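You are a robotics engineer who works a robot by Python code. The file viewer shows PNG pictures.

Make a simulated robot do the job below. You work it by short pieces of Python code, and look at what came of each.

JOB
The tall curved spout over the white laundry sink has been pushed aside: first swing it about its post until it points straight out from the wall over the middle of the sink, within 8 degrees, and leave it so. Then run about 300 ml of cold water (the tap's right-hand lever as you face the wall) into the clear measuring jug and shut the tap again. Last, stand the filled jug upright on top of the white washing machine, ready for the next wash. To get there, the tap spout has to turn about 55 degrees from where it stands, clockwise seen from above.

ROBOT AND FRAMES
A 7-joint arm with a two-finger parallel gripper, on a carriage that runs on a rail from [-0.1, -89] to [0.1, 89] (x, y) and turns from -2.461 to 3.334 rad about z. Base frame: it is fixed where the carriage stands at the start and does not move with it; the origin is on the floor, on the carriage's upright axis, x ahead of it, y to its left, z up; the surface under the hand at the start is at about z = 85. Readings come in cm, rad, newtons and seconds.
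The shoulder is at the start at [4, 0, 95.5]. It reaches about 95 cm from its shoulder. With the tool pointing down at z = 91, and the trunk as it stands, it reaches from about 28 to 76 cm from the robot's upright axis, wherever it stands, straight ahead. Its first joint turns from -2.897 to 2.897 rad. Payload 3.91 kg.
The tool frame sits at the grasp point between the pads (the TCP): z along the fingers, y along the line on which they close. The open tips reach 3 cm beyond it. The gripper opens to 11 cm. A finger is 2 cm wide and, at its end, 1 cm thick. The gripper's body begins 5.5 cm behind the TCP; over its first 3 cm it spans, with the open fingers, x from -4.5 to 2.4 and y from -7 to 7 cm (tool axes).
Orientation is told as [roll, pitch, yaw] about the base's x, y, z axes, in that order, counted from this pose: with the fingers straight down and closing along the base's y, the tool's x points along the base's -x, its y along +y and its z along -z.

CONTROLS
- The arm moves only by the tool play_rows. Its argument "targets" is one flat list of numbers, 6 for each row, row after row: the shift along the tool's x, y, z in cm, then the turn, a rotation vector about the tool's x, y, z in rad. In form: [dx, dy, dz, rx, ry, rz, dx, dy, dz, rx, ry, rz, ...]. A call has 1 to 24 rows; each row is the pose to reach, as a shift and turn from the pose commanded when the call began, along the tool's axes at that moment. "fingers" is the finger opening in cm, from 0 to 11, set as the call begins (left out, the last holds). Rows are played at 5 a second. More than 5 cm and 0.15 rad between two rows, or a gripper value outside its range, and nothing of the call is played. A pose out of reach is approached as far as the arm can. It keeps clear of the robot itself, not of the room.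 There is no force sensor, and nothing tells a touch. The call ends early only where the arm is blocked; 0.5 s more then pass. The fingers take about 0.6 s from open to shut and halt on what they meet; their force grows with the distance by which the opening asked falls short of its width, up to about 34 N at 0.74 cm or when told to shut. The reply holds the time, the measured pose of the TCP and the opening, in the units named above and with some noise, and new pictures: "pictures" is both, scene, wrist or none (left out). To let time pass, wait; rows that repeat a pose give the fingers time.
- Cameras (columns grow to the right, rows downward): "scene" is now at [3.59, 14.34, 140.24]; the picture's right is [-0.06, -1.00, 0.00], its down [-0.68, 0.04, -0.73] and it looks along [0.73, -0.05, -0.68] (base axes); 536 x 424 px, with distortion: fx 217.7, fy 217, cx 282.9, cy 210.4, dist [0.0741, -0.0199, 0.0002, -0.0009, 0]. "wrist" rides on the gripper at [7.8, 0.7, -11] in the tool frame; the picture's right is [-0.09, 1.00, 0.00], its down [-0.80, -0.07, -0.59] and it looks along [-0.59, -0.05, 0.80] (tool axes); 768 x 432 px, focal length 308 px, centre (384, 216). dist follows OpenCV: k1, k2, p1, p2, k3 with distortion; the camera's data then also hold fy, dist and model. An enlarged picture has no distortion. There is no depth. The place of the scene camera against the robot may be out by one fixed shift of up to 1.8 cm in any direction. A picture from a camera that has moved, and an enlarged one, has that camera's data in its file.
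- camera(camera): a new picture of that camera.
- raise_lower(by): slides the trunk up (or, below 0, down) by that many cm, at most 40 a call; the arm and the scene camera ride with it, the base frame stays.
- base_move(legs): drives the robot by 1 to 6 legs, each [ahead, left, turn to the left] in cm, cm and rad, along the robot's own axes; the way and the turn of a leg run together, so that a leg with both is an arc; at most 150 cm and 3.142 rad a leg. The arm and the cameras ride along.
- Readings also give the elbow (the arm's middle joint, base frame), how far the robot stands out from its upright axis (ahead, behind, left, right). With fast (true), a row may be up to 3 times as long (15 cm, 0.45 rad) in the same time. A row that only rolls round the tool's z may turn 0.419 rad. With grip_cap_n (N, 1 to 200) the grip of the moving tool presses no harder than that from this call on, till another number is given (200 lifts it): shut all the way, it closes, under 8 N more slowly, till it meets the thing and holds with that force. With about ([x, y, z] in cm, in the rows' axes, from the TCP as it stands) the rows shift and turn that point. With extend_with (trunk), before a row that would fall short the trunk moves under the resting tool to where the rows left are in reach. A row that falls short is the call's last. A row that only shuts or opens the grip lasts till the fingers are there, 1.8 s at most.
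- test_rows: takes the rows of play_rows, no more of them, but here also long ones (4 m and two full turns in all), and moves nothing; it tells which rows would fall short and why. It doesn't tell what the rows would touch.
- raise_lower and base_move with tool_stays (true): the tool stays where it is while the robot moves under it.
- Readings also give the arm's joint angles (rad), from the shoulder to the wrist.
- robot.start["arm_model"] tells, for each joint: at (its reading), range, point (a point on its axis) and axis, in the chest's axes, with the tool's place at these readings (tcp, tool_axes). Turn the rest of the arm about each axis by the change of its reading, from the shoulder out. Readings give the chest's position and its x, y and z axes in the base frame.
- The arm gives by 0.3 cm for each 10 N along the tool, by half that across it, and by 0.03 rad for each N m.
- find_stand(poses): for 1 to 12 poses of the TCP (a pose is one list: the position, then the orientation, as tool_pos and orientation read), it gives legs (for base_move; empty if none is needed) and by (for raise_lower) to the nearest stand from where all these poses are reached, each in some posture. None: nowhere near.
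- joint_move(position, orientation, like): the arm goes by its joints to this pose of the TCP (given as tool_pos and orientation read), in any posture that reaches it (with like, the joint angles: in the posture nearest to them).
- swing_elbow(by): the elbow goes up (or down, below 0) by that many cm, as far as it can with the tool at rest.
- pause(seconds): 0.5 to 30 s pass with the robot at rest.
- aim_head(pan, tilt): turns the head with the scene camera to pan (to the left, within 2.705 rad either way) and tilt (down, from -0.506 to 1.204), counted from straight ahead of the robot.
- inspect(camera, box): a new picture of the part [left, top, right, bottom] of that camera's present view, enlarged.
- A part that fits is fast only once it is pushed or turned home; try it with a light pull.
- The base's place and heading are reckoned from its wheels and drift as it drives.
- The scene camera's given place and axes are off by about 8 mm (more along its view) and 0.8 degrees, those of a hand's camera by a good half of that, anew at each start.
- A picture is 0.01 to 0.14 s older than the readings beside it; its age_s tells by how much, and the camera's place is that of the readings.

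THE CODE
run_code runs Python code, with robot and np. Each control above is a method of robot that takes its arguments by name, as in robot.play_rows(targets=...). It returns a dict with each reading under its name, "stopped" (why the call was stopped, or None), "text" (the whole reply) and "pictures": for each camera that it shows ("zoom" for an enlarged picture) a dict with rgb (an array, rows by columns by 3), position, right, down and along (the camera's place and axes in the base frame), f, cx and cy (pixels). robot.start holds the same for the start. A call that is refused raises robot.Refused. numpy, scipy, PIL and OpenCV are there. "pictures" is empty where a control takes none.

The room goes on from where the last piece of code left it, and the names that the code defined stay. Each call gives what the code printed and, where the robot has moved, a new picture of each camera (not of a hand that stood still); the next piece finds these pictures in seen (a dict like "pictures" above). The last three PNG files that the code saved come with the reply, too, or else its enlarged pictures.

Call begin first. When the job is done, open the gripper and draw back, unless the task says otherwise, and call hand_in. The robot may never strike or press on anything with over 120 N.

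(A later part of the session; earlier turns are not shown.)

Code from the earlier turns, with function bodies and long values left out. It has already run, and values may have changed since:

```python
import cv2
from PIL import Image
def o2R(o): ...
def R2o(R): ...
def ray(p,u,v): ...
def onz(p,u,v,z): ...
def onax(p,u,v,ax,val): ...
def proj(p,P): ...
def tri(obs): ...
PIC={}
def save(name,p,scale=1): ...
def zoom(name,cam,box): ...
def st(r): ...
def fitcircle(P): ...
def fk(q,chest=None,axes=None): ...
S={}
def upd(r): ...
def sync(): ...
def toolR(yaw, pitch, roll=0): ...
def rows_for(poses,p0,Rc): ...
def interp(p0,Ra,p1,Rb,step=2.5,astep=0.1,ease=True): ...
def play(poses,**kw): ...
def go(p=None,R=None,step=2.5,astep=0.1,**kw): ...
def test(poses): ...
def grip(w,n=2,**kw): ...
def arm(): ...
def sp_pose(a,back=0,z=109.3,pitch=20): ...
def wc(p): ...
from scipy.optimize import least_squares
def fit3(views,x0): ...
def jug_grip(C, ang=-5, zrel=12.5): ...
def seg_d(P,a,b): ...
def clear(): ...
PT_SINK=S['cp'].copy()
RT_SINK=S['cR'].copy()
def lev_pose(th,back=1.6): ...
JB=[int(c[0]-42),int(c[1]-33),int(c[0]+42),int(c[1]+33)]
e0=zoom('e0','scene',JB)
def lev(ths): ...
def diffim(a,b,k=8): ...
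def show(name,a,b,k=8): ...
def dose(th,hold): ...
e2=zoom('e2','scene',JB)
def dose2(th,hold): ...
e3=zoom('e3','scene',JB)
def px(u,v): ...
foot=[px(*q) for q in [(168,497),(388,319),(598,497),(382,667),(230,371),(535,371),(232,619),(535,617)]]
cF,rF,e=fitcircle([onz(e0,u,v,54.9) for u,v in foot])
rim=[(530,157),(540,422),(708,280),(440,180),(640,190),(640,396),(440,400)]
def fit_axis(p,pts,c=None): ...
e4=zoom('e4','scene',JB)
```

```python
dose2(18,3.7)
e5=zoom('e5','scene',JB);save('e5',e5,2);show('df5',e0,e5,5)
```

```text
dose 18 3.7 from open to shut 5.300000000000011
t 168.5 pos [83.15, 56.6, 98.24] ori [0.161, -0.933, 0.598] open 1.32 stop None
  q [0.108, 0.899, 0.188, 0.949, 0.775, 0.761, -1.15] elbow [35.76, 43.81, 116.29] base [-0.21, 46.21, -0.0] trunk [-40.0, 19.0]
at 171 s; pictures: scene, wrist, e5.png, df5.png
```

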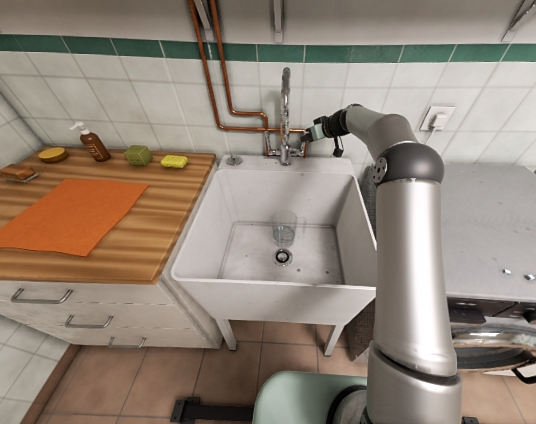

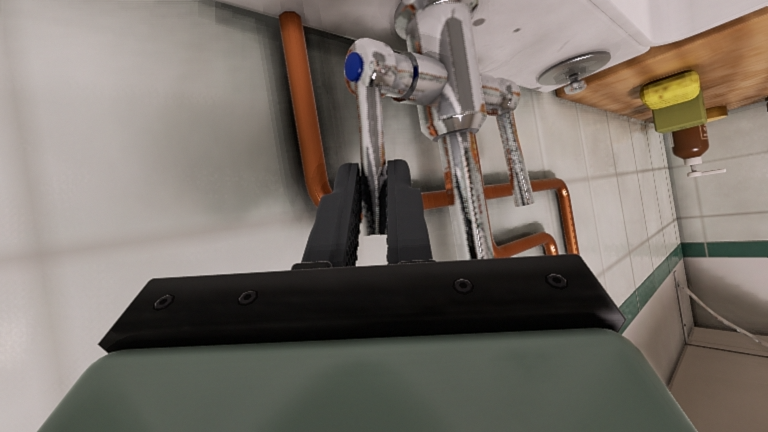

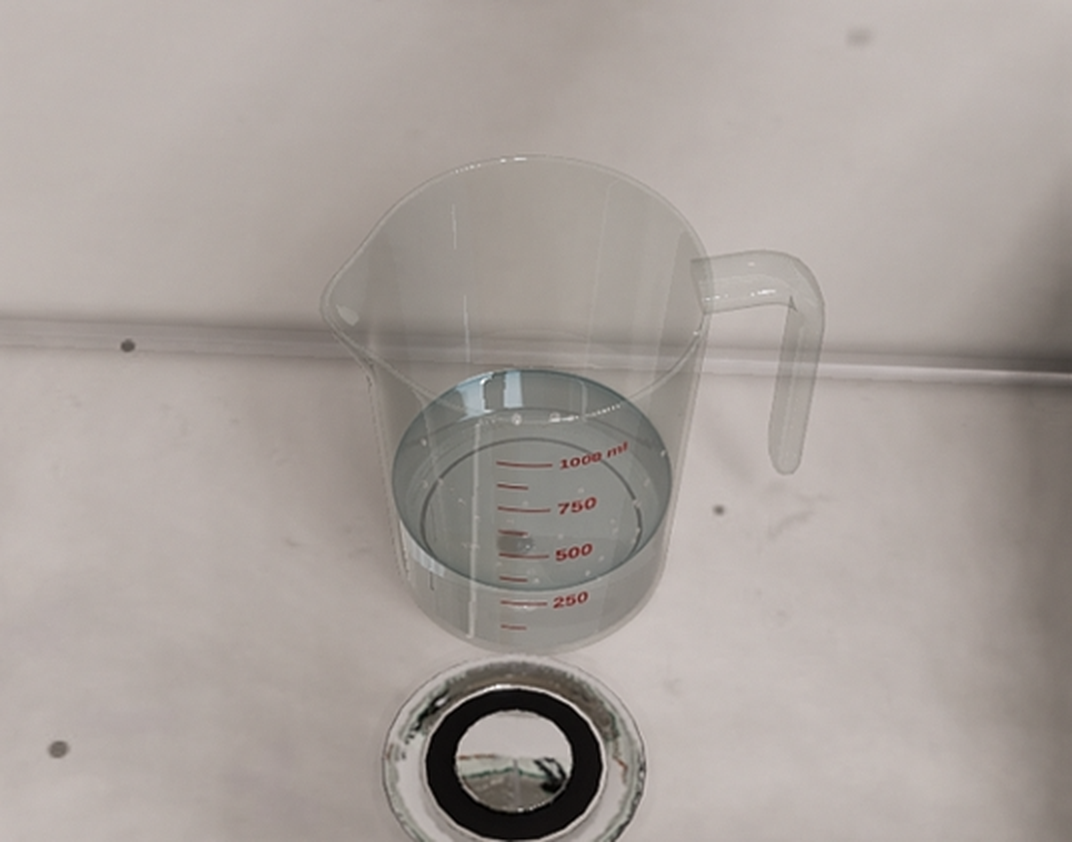

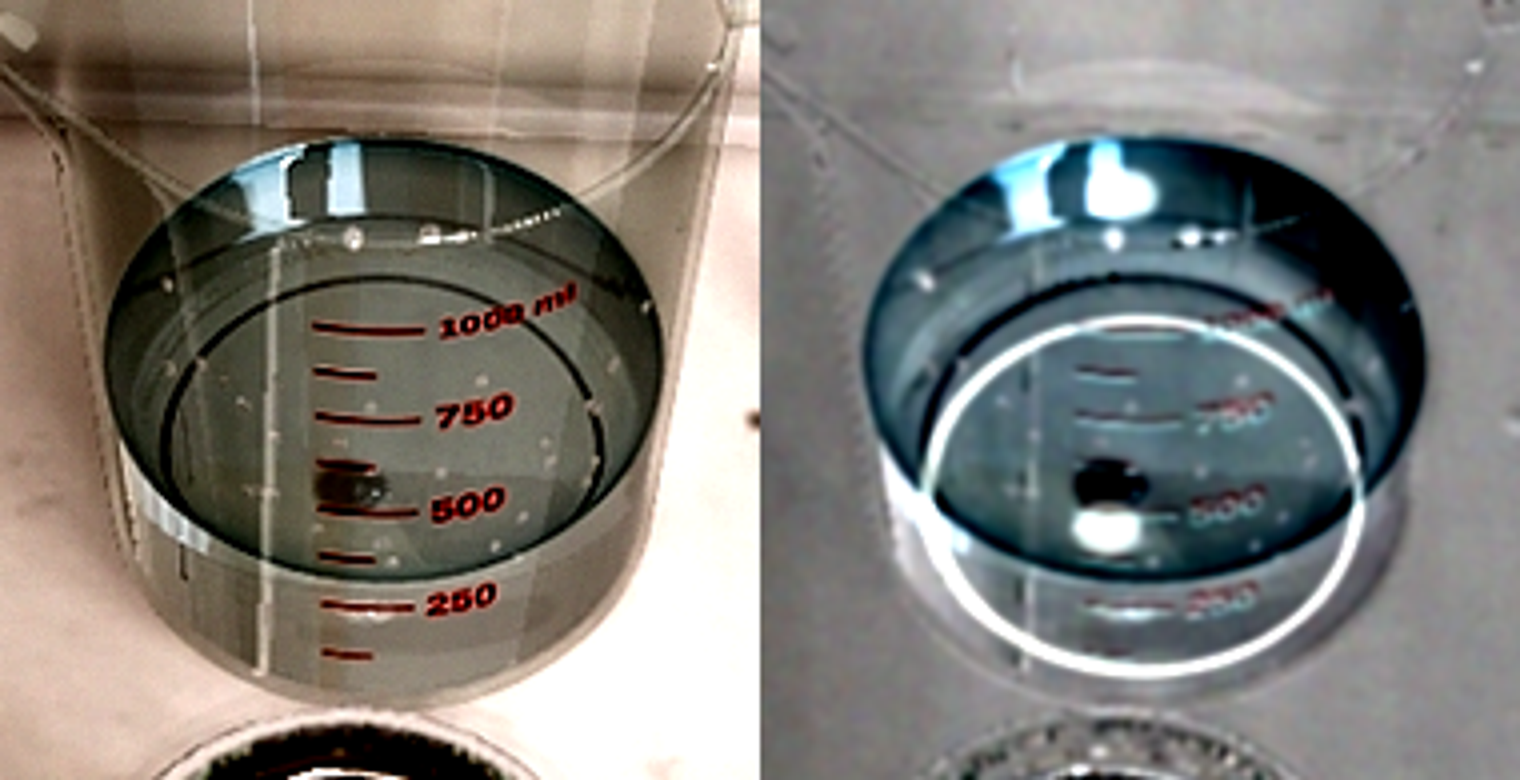

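```python
print('w5',fit_axis(e5,[px(*q) for q in [(385,137),(385,583),(104,360),(665,360)]]))
r=lev([-1.8,-1.8]);st(r)
r=grip(3.2,n=5);st(r)
r=go(*lev_pose(-1,6),step=1);
r=go(*lev_pose(0,6),step=1);st(r)
z=zoom('l4','wrist',[230,20,550,260]);save('l4',z,1.5)
r=go(*lev_pose(0,16),step=2);st(r)
upd(robot.pause(seconds=8))
z=zoom('t2','scene',[225,110,345,280]);save('t2',z,2)
e6=zoom('e6','scene',JB);show('df6',e5,e6,5)
```

```text
w5 (array([4.126, 5.125]), array([ 0.  ,  0.  , -0.01,  0.  ]))
t 171.4 pos [83.17, 56.61, 98.26] ori [0.168, -0.923, 0.592] open 1.33 stop None
  q [0.103, 0.902, 0.18, 0.937, 0.766, 0.773, -1.134] elbow [36.13, 43.51, 116.19] base [-0.21, 46.21, -0.0] trunk [-40.0, 19.0]
t 172.8 pos [83.53, 56.5, 98.34] ori [0.188, -0.92, 0.568] open 3.21 stop None
  q [0.098, 0.913, 0.175, 0.916, 0.764, 0.782, -1.112] elbow [36.24, 43.62, 115.74] base [-0.21, 46.21, -0.0] trunk [-40.0, 19.0]
t 175.4 pos [80.74, 53.94, 100.8] ori [0.165, -0.946, 0.585] open 3.21 stop None
  q [0.18, 0.794, 0.225, 1.086, 0.808, 0.75, -1.211] elbow [33.51, 41.57, 119.66] base [-0.21, 46.21, -0.0] trunk [-40.0, 19.0]
t 177.4 pos [75.06, 48.1, 106.65] ori [0.165, -0.946, 0.585] open 3.21 stop None
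  q [0.318, 0.606, 0.25, 1.257, 0.838, 0.838, -1.264] elbow [27.82, 39.33, 124.65] base [-0.21, 46.21, -0.0] trunk [-40.0, 19.0]
at 185 s; pictures: scene, wrist, t2.png, e6.png, df6.png
```

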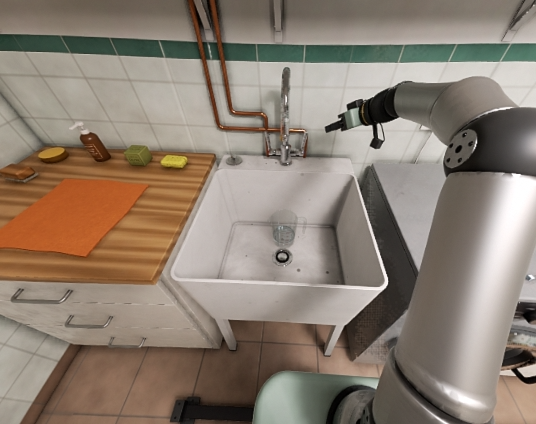

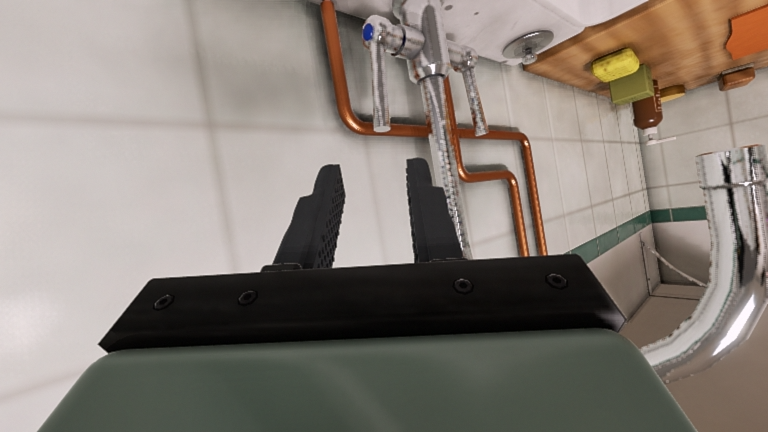

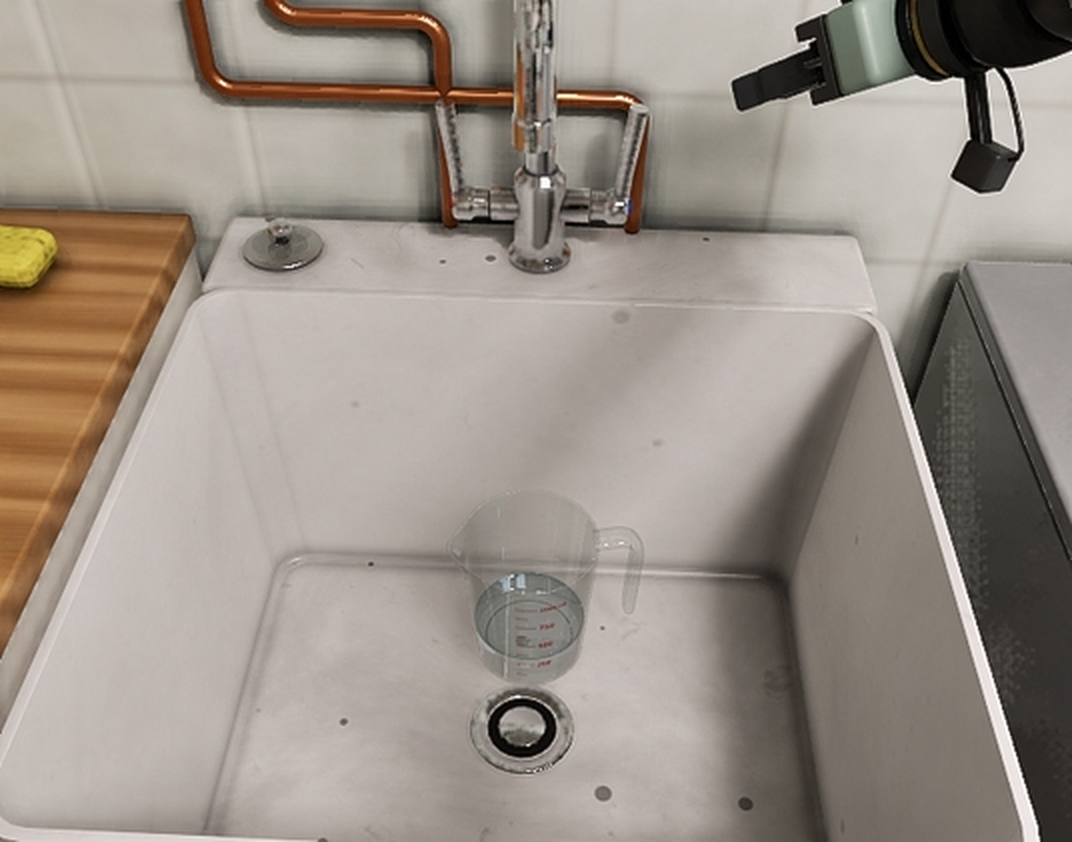

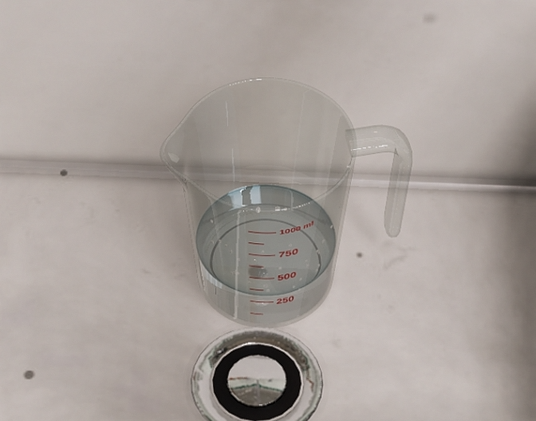

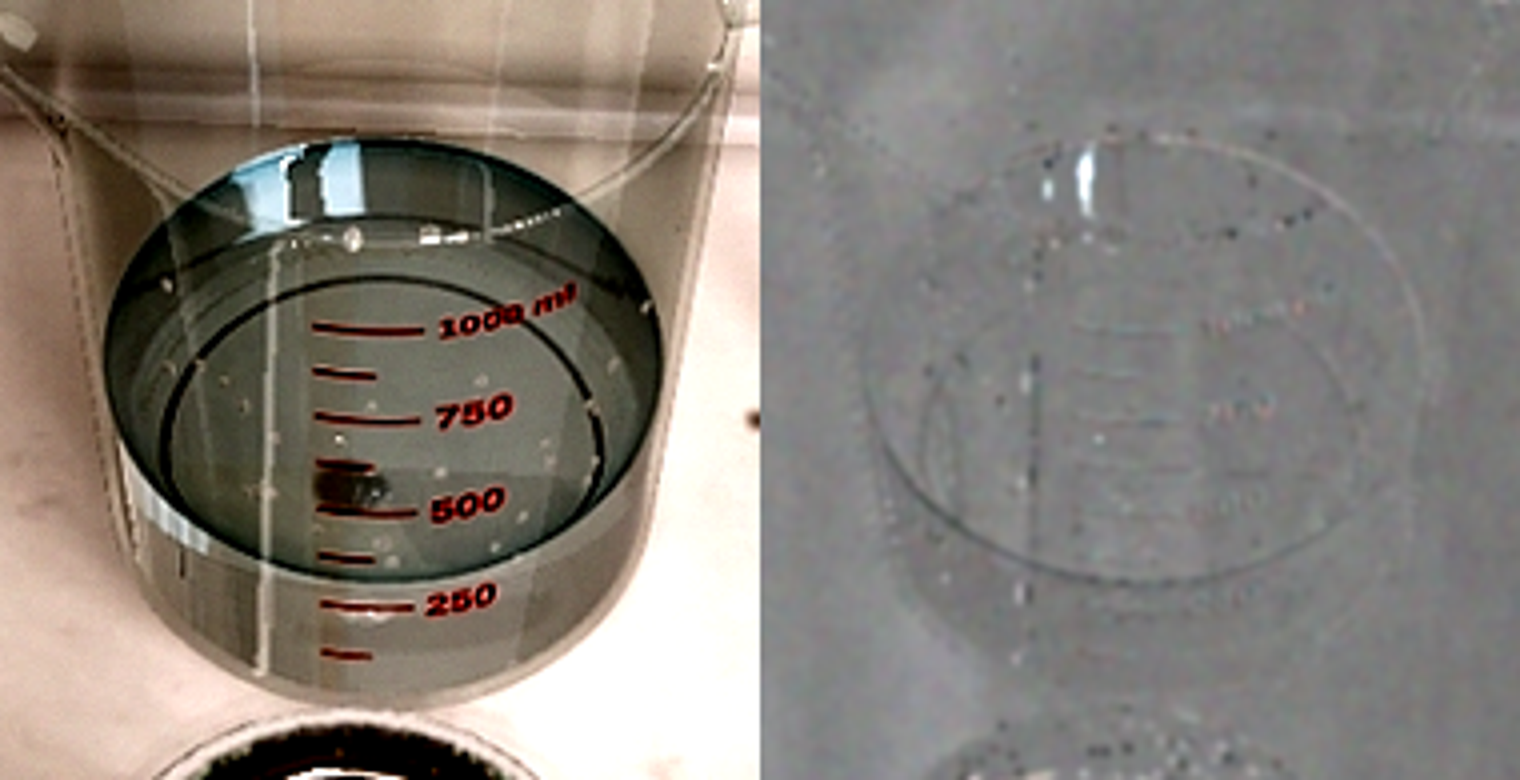

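```python
w=seen['wrist'];print('lever tip pred',proj(wc(w),[84.39,57.38,99.34]))
r=go([46,46,108],o2R([0,0,0]),step=3,astep=0.1,fingers=3.6);st(r)
r=go([45,58,102],RT_SINK,step=3,astep=0.13);st(r)
r=go([49,63,78],step=3);st(r)
r=go(PT_SINK-RT_SINK[:,2]*6.9,step=1.8);st(r);clear()
z=zoom('g5','wrist',[220,20,620,260]);save('g5',z,1.5)
```

```text
lever tip pred [383.045 129.174]
t 188.8 pos [46.01, 45.73, 107.97] ori [-0.004, 0.0, -0.002] open 3.6 stop None
  q [-0.031, 0.058, -0.042, 1.747, 0.0, 1.337, -0.012] elbow [10.03, 46.19, 133.1] base [-0.21, 46.21, -0.0] trunk [-40.0, 19.0]
t 192.1 pos [45.14, 57.75, 102.02] ori [0.051, -0.003, -1.428] open 3.6 stop None
  q [-0.236, 0.082, 0.047, 1.887, -0.016, 1.122, 1.714] elbow [10.58, 48.2, 133.04] base [-0.21, 46.21, -0.0] trunk [-40.0, 19.0]
t 194.8 pos [48.93, 62.84, 78.05] ori [0.052, -0.001, -1.43] open 3.6 stop None
  q [-0.354, 0.55, 0.007, 1.983, -0.031, 0.559, 1.81] elbow [25.72, 54.53, 125.6] base [-0.21, 46.21, -0.0] trunk [-40.0, 19.0]
t 197.3 pos [60.68, 63.93, 74.32] ori [0.052, -0.001, -1.43] open 3.6 stop None
  q [-0.307, 0.833, -0.002, 1.548, -0.016, 0.71, 1.742] elbow [33.0, 55.49, 118.16] base [-0.21, 46.21, -0.0] trunk [-40.0, 19.0]
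nozzle-forearm axis 11.939822321919031 forearm pts [ 43.482  58.56  112.399] [59.603 63.56  94.668]
at 197 s; pictures: scene, wrist, g5.png
```

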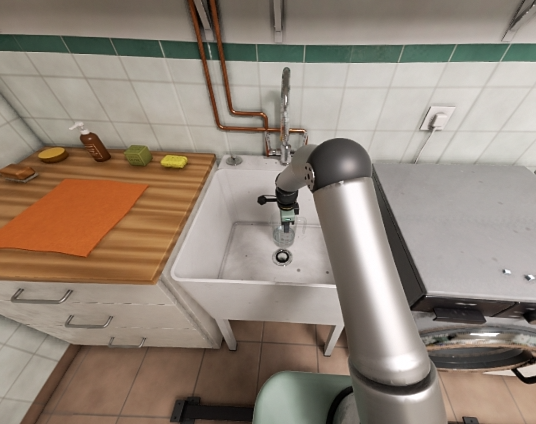

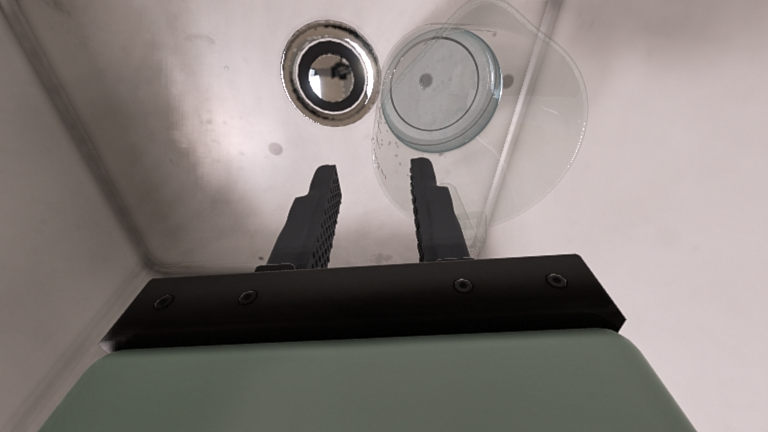

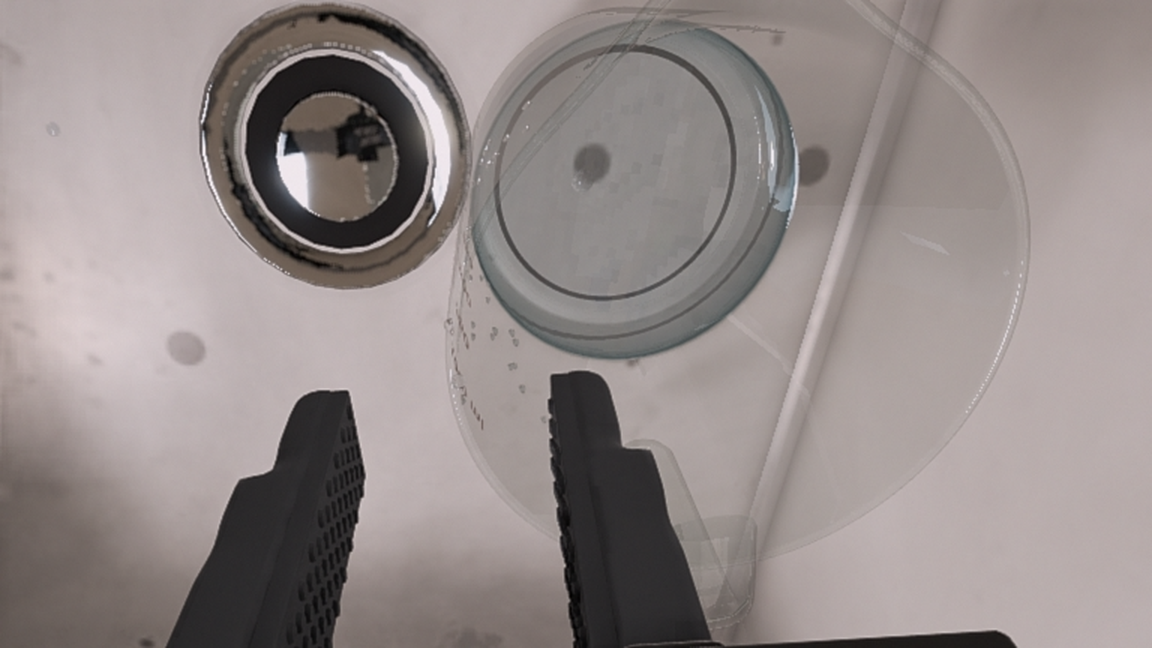

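```python
r=go(PT_SINK+[0.05,0,0],step=1.2);st(r)
r=grip(0,n=8,grip_cap_n=34);st(r)
h0=robot.camera(camera='wrist')['pictures']['wrist']
r=go(PT_SINK+[0,0,2.5],step=0.6);st(r)
upd(robot.pause(seconds=1.5))
h1=robot.camera(camera='wrist')['pictures']['wrist']
Image.fromarray(np.vstack([h0['rgb'][:300],h1['rgb'][:300]])).resize((1152,900)).save('hold.png')
```

```text
t 199.4 pos [61.08, 63.86, 67.33] ori [0.052, -0.001, -1.43] open 3.6 stop None
  q [-0.295, 0.969, 0.014, 1.508, -0.038, 0.614, 1.758] elbow [36.11, 56.06, 113.81] base [-0.21, 46.21, -0.0] trunk [-40.0, 19.0]
t 201.4 pos [61.25, 63.91, 67.4] ori [0.063, -0.005, -1.426] open 0.48 stop None
  q [-0.297, 0.965, 0.012, 1.517, -0.04, 0.6, 1.758] elbow [36.0, 55.86, 113.98] base [-0.21, 46.21, -0.0] trunk [-40.0, 19.0]
t 203.5 pos [60.95, 64.1, 70.09] ori [0.055, -0.003, -1.427] open 0.48 stop None
  q [-0.3, 0.916, 0.01, 1.525, -0.033, 0.648, 1.758] elbow [35.13, 56.16, 115.4] base [-0.21, 46.21, -0.0] trunk [-40.0, 19.0]
at 205 s; pictures: scene, wrist, hold.png
```

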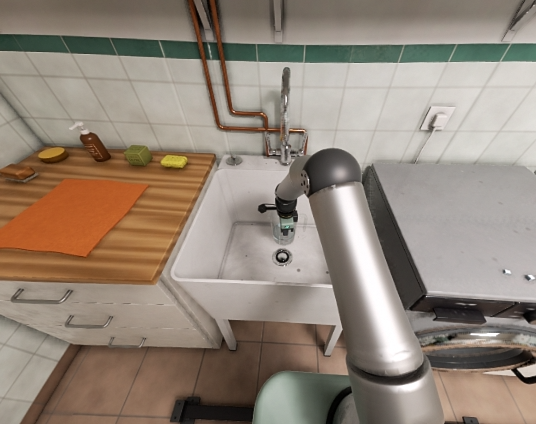

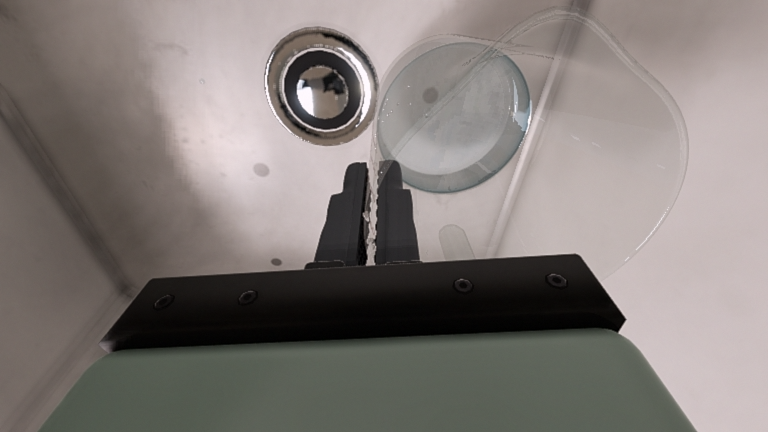

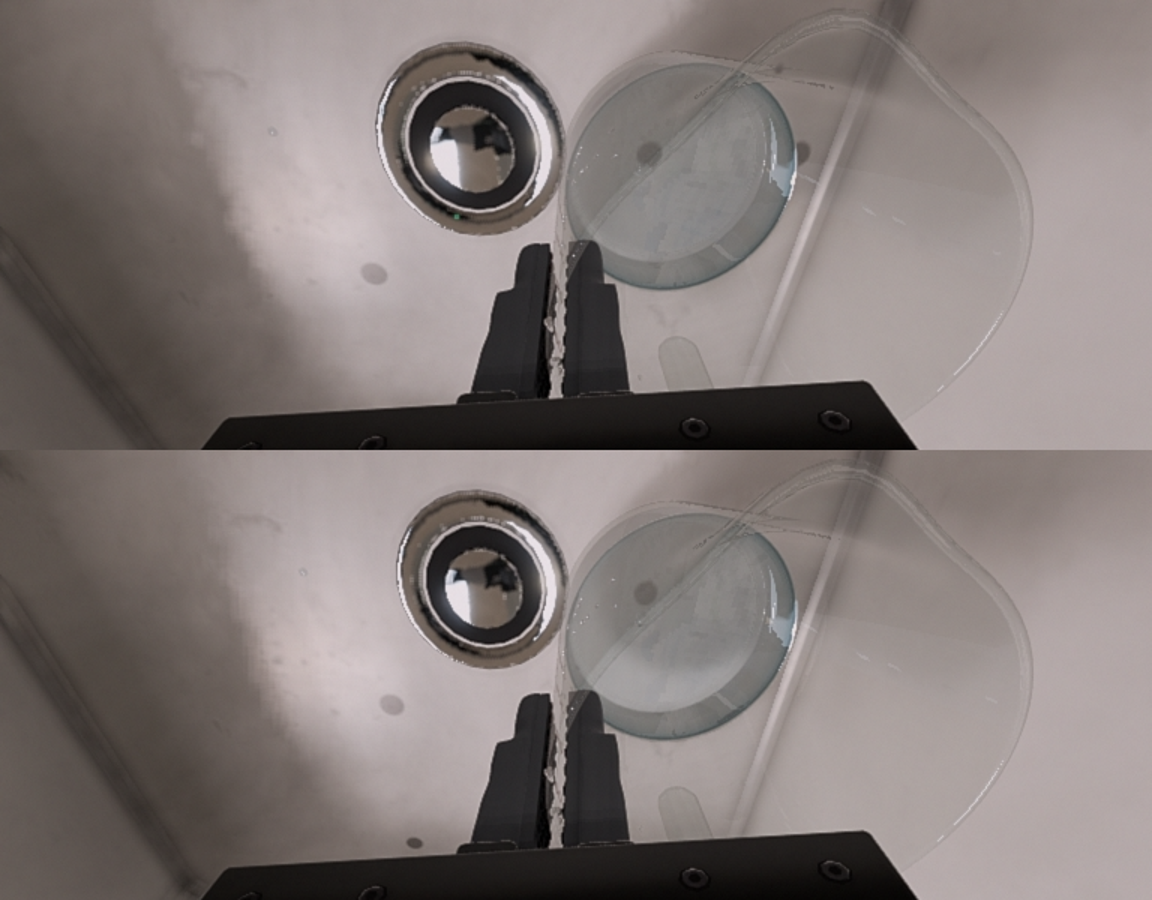

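```python
r=go([47,63,72],step=1.3);st(r)
r=go([45,62,107],step=1.8);st(r)
r=go([42,44,110],step=1.5);st(r)
h2=robot.camera(camera='wrist')['pictures']['wrist']
z=zoom('t3','scene',[225,50,345,280]);save('t3',z,2)
```

```text
t 208.2 pos [46.79, 62.82, 71.98] ori [0.055, -0.003, -1.427] open 0.48 stop None
  q [-0.398, 0.649, -0.021, 2.054, -0.009, 0.386, 1.815] elbow [28.17, 56.08, 123.47] base [-0.21, 46.21, -0.0] trunk [-40.0, 19.0]
t 213.1 pos [45.06, 61.73, 107.21] ori [0.055, -0.003, -1.427] open 0.48 stop None
  q [-0.37, 0.082, 0.0, 1.744, -0.016, 1.265, 1.801] elbow [10.52, 48.75, 133.06] base [-0.21, 46.21, -0.0] trunk [-40.0, 19.0]
t 216.8 pos [41.78, 43.91, 110.11] ori [0.055, -0.003, -1.427] open 0.48 stop None
  q [-0.157, -0.082, -0.206, 1.841, -0.01, 1.326, 1.379] elbow [4.75, 45.75, 133.8] base [-0.21, 46.21, -0.0] trunk [-40.0, 19.0]
at 217 s; pictures: scene, wrist, t3.png
```

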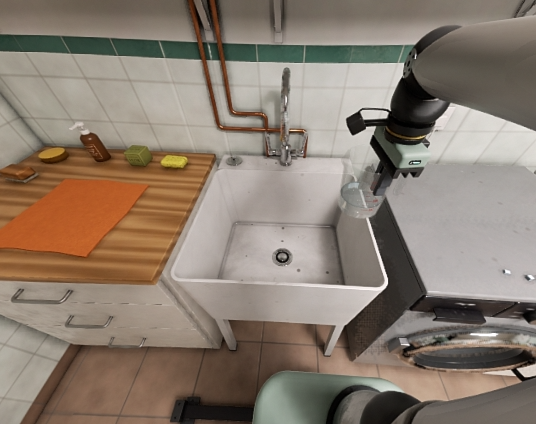

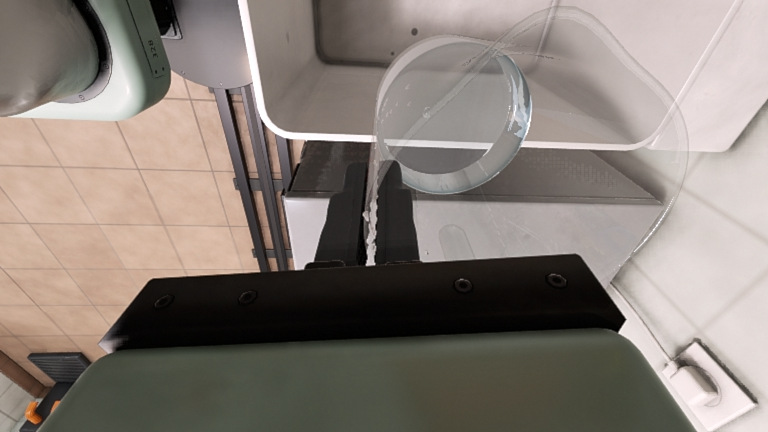

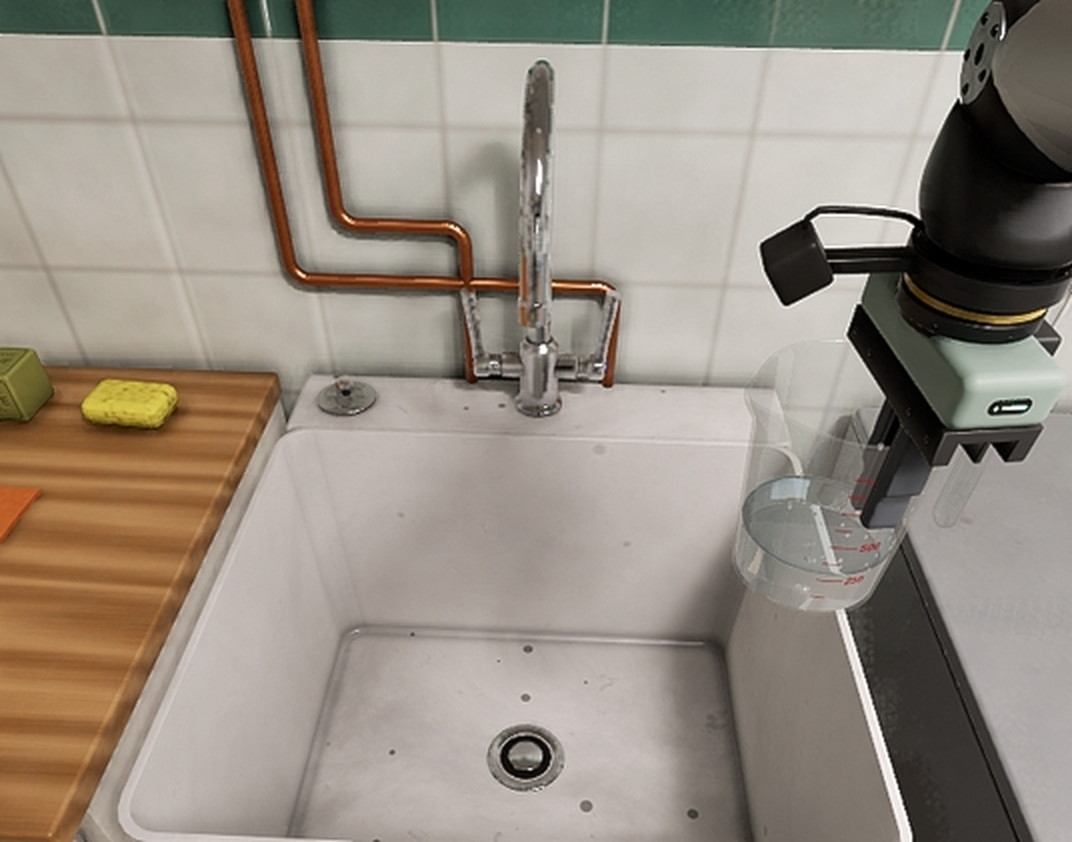

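```python
r=upd(robot.base_move(legs=[[0,-88,0]]));st(r)
r=upd(robot.aim_head(pan=-0.45,tilt=0.65));sync();st(S['r'])
save('sW',r['pictures']['scene'],2)
```

```text
t 221.4 pos [41.81, -45.87, 110.06] ori [0.055, -0.004, -1.438] open 0.48 stop None
  q [-0.157, -0.082, -0.206, 1.841, -0.01, 1.326, 1.379] elbow [4.46, -43.93, 133.51] base [0.12, -43.04, -0.016] trunk [-40.0, 19.0]
t 223.3 pos [41.8, -45.85, 110.06] ori [0.055, -0.004, -1.438] open 0.48 stop None
  q [-0.157, -0.082, -0.206, 1.841, -0.01, 1.326, 1.379] elbow [4.46, -43.93, 133.51] base [0.11, -43.05, -0.016] trunk [-40.0, 19.0]
at 223 s; pictures: scene, wrist, sW.png
```

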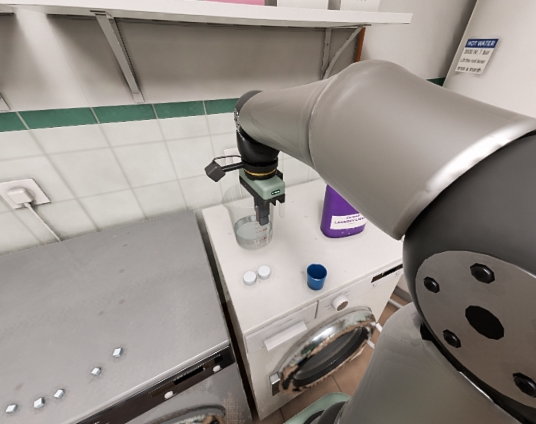

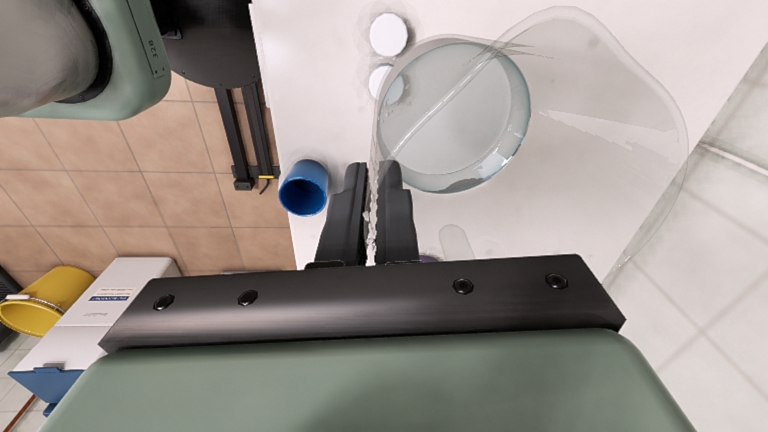

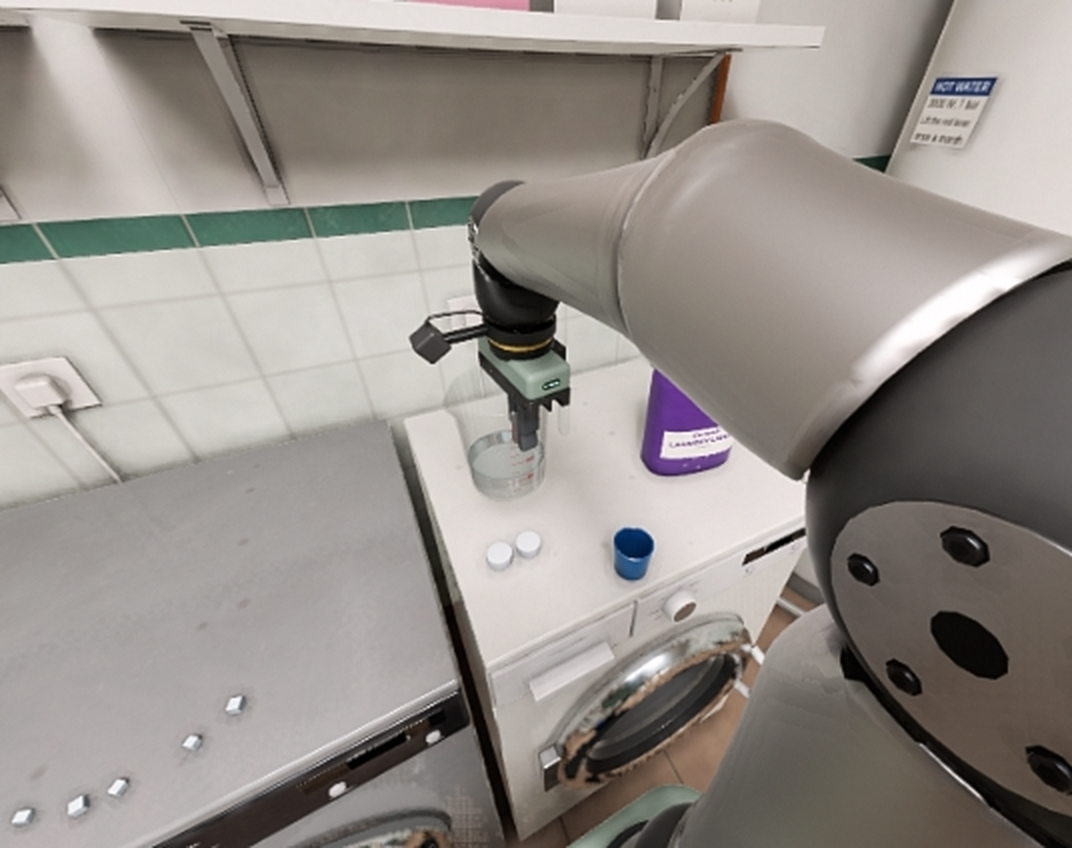

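```python
sW=PIC['sW'];w=seen['wrist'];wW=PIC['wW']
for n,(u,v) in dict(tab1=(499,556),tab2=(528,545),cup=(632,570),bottleL=(645,462),bottleF=(665,476),bl=(403,420),fl=(488,668)).items(): print(n,onz(sW,u/2,v/2,85.5))
print('tab1 top',tri([(wc(w),389,33),(wc(wW),298,73)]),tri([(sW,499/2,552/2),(wc(w),389,33)]))
print('plug cord',onz(wc(w),700,145,85))
z=zoom('m1','scene',[190,180,370,322]);save('m1',z,2)
JW=np.array([60,-52,85.0])
pw,Rw=jug_grip(JW,ang=5,zrel=12.5)
test([(pw+[0,0,10],Rw),(pw,Rw)])
```

```text
tab1 [ 43.484 -41.776  85.5  ]
tab2 [ 43.35  -46.386  85.5  ]
cup [ 32.633 -58.251  85.5  ]
bottleL [ 50.901 -73.253  85.5  ]
bottleF [ 46.211 -74.336  85.5  ]
bl [ 84.55  -35.114  85.5  ]
fl [ 29.285 -35.476  85.5  ]
tab1 top (array([ 43.335, -41.225,  88.163]), [0.13, 0.13]) (array([ 43.557, -41.603,  86.324]), [0.27, 0.27])
plug cord [ 85.554 -52.64   85.   ]
every row is in reach
at 223 s; pictures: scene, wrist, m1.png
```

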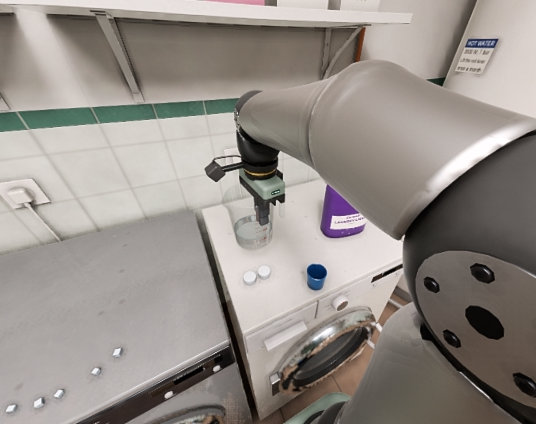

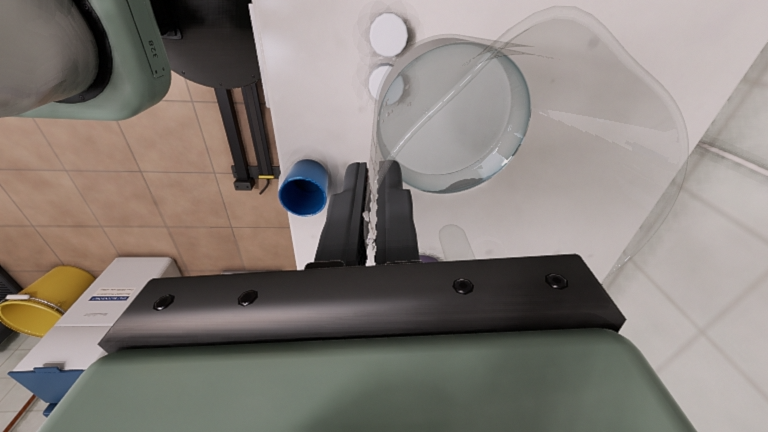

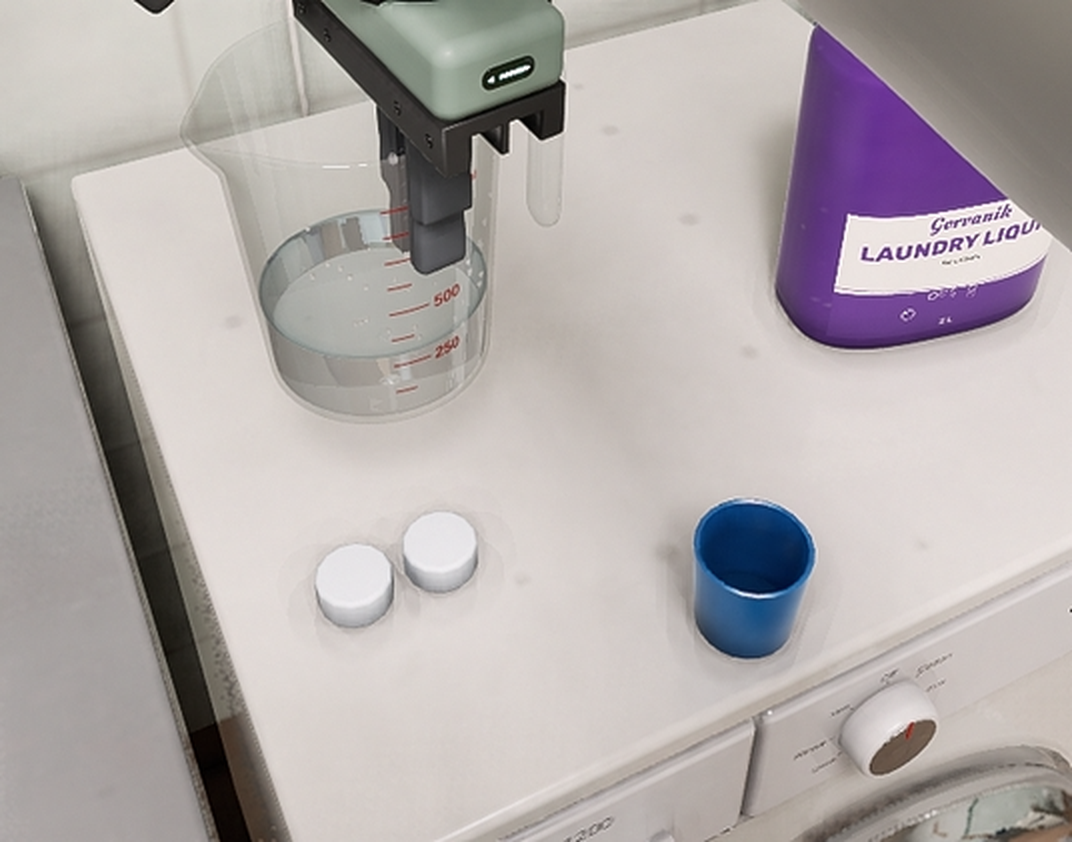

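```python
wA=robot.camera(camera='wrist')['pictures']['wrist']
za=zoom('ma','wrist',[250,0,550,230]);save('ma',za,1.5)
r=go(pw+[0,0,10],Rw,step=1.5);st(r)
r=go(pw+[0,0,3.5],Rw,step=1.0);st(r)
zb=zoom('mb','wrist',[100,0,560,260]);save('mb',zb,1.5)
z=zoom('m2','scene',[190,180,370,322]);save('m2',z,2)
```

```text
t 226.7 pos [54.23, -52.6, 107.58] ori [0.06, 0.0, -1.485] open 0.48 stop None
  q [-0.037, 0.283, -0.278, 1.484, 0.099, 1.328, 1.223] elbow [18.06, -43.84, 131.18] base [0.11, -43.04, -0.016] trunk [-40.0, 19.0]
t 229.2 pos [54.18, -52.48, 101.04] ori [0.06, 0.0, -1.485] open 0.48 stop None
  q [-0.038, 0.311, -0.272, 1.63, 0.112, 1.157, 1.213] elbow [18.99, -43.95, 130.59] base [0.11, -43.05, -0.016] trunk [-40.0, 19.0]
at 229 s; pictures: scene, wrist, ma.png, mb.png, m2.png
```

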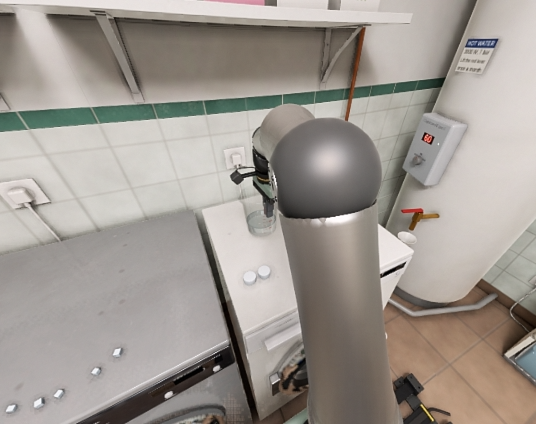

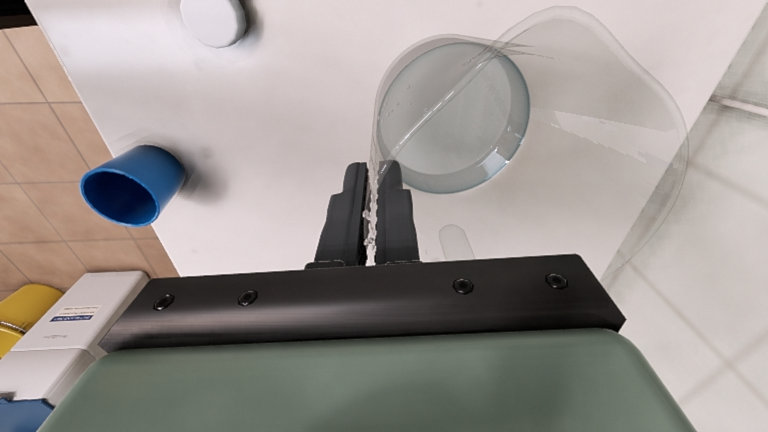

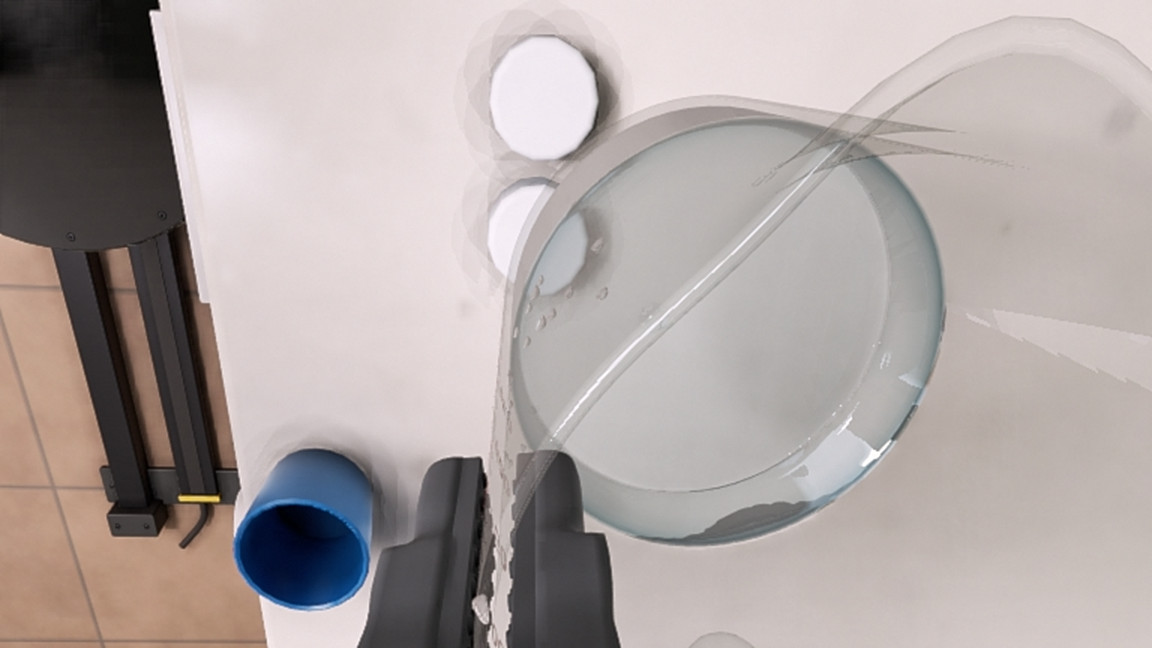

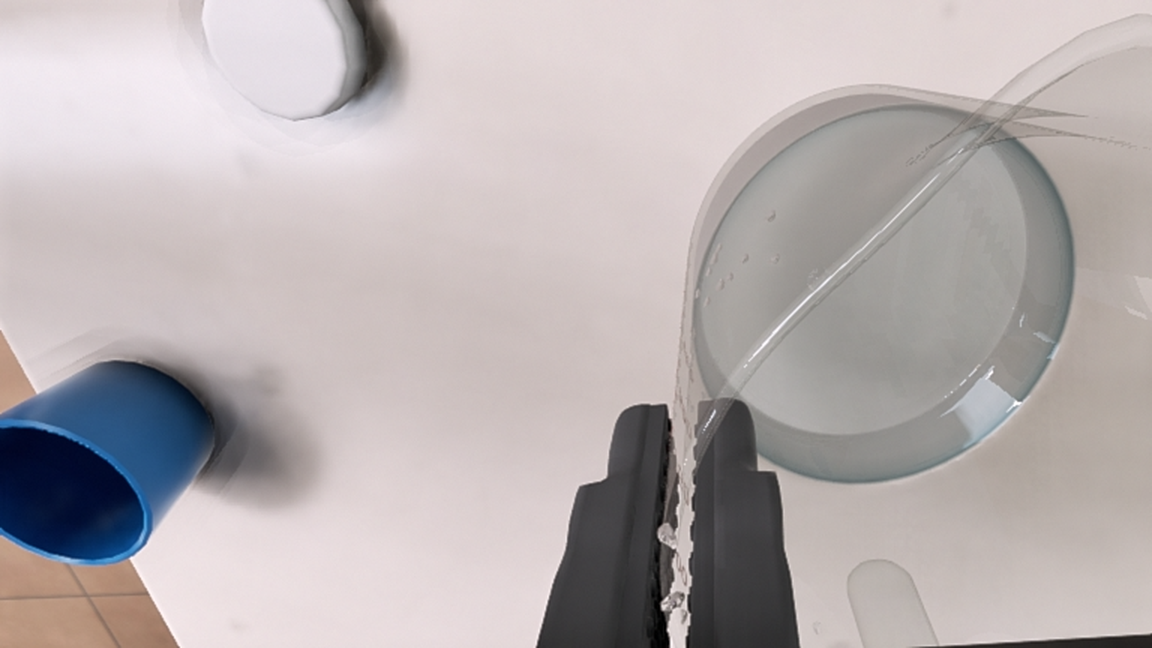

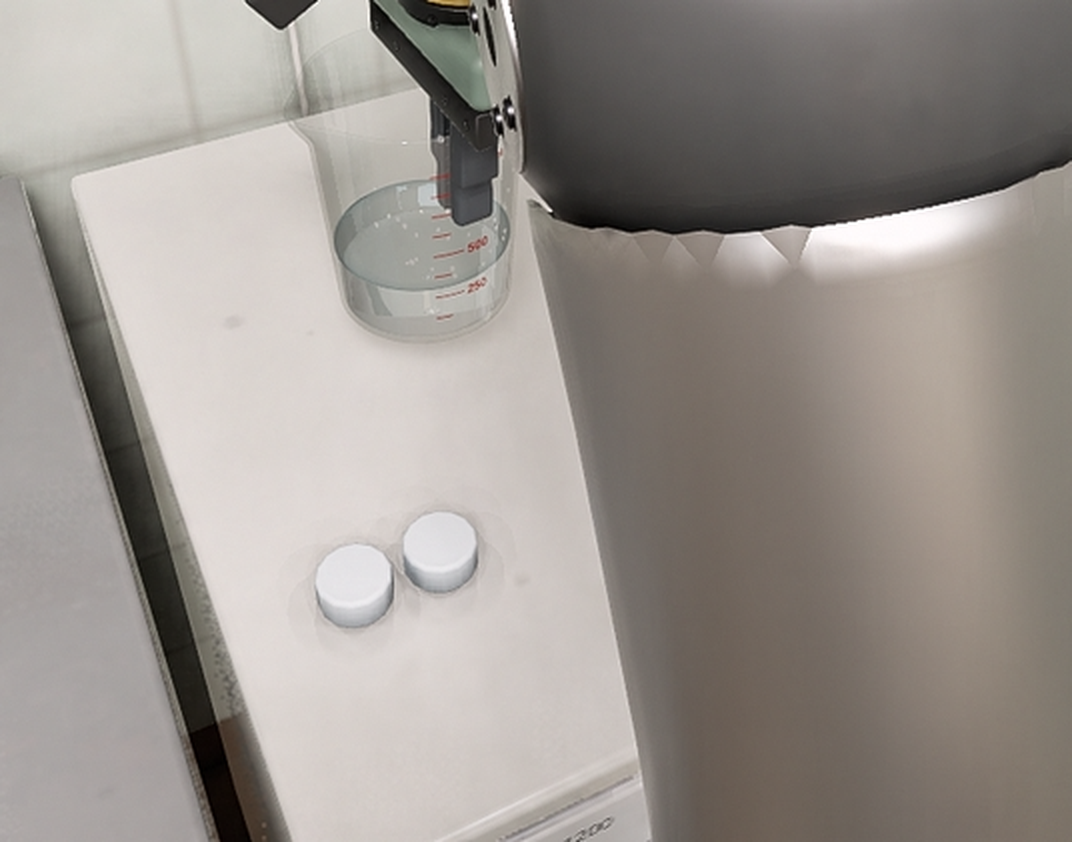

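```python
print(tri([(wc(za),465/1.5,306/1.5),(wc(zb),245/1.5,165/1.5)]))
print(tri([(wc(za),1005/1.5,229/1.5),(wc(zb),948/1.5,8/1.5)]))
ims=[]
for dz in (1.0,0.5,0.2,0.0):
    r=go(pw+[0,0,dz],Rw,step=0.5);print(dz,S['cp'],r['tool_pos'],r['orientation'])
    z=robot.inspect(camera='wrist',box=[340,15,580,200])['pictures']['zoom'];ims.append(cv2.resize(z['rgb'],(560,432)))
Image.fromarray(np.vstack([np.hstack(ims[:2]),np.hstack(ims[2:])])).save('low.png')
```

```text
(array([ 40.788, -49.23 ,  84.863]), [0.06, 0.06])
(array([ 62.4  , -45.381,  85.149]), [0.06, 0.06])
1.0 [ 54.282 -52.5    98.5  ] [54.27, -52.5, 98.72] [0.062, 0.0, -1.484]
0.5 [ 54.282 -52.5    98.   ] [54.27, -52.41, 98.05] [0.059, 0.0, -1.485]
0.2 [ 54.282 -52.5    97.7  ] [54.12, -52.46, 97.83] [0.059, 0.0, -1.485]
0.0 [ 54.282 -52.5    97.5  ] [54.27, -52.63, 97.61] [0.059, 0.0, -1.485]
at 233 s; pictures: scene, wrist, low.png
```

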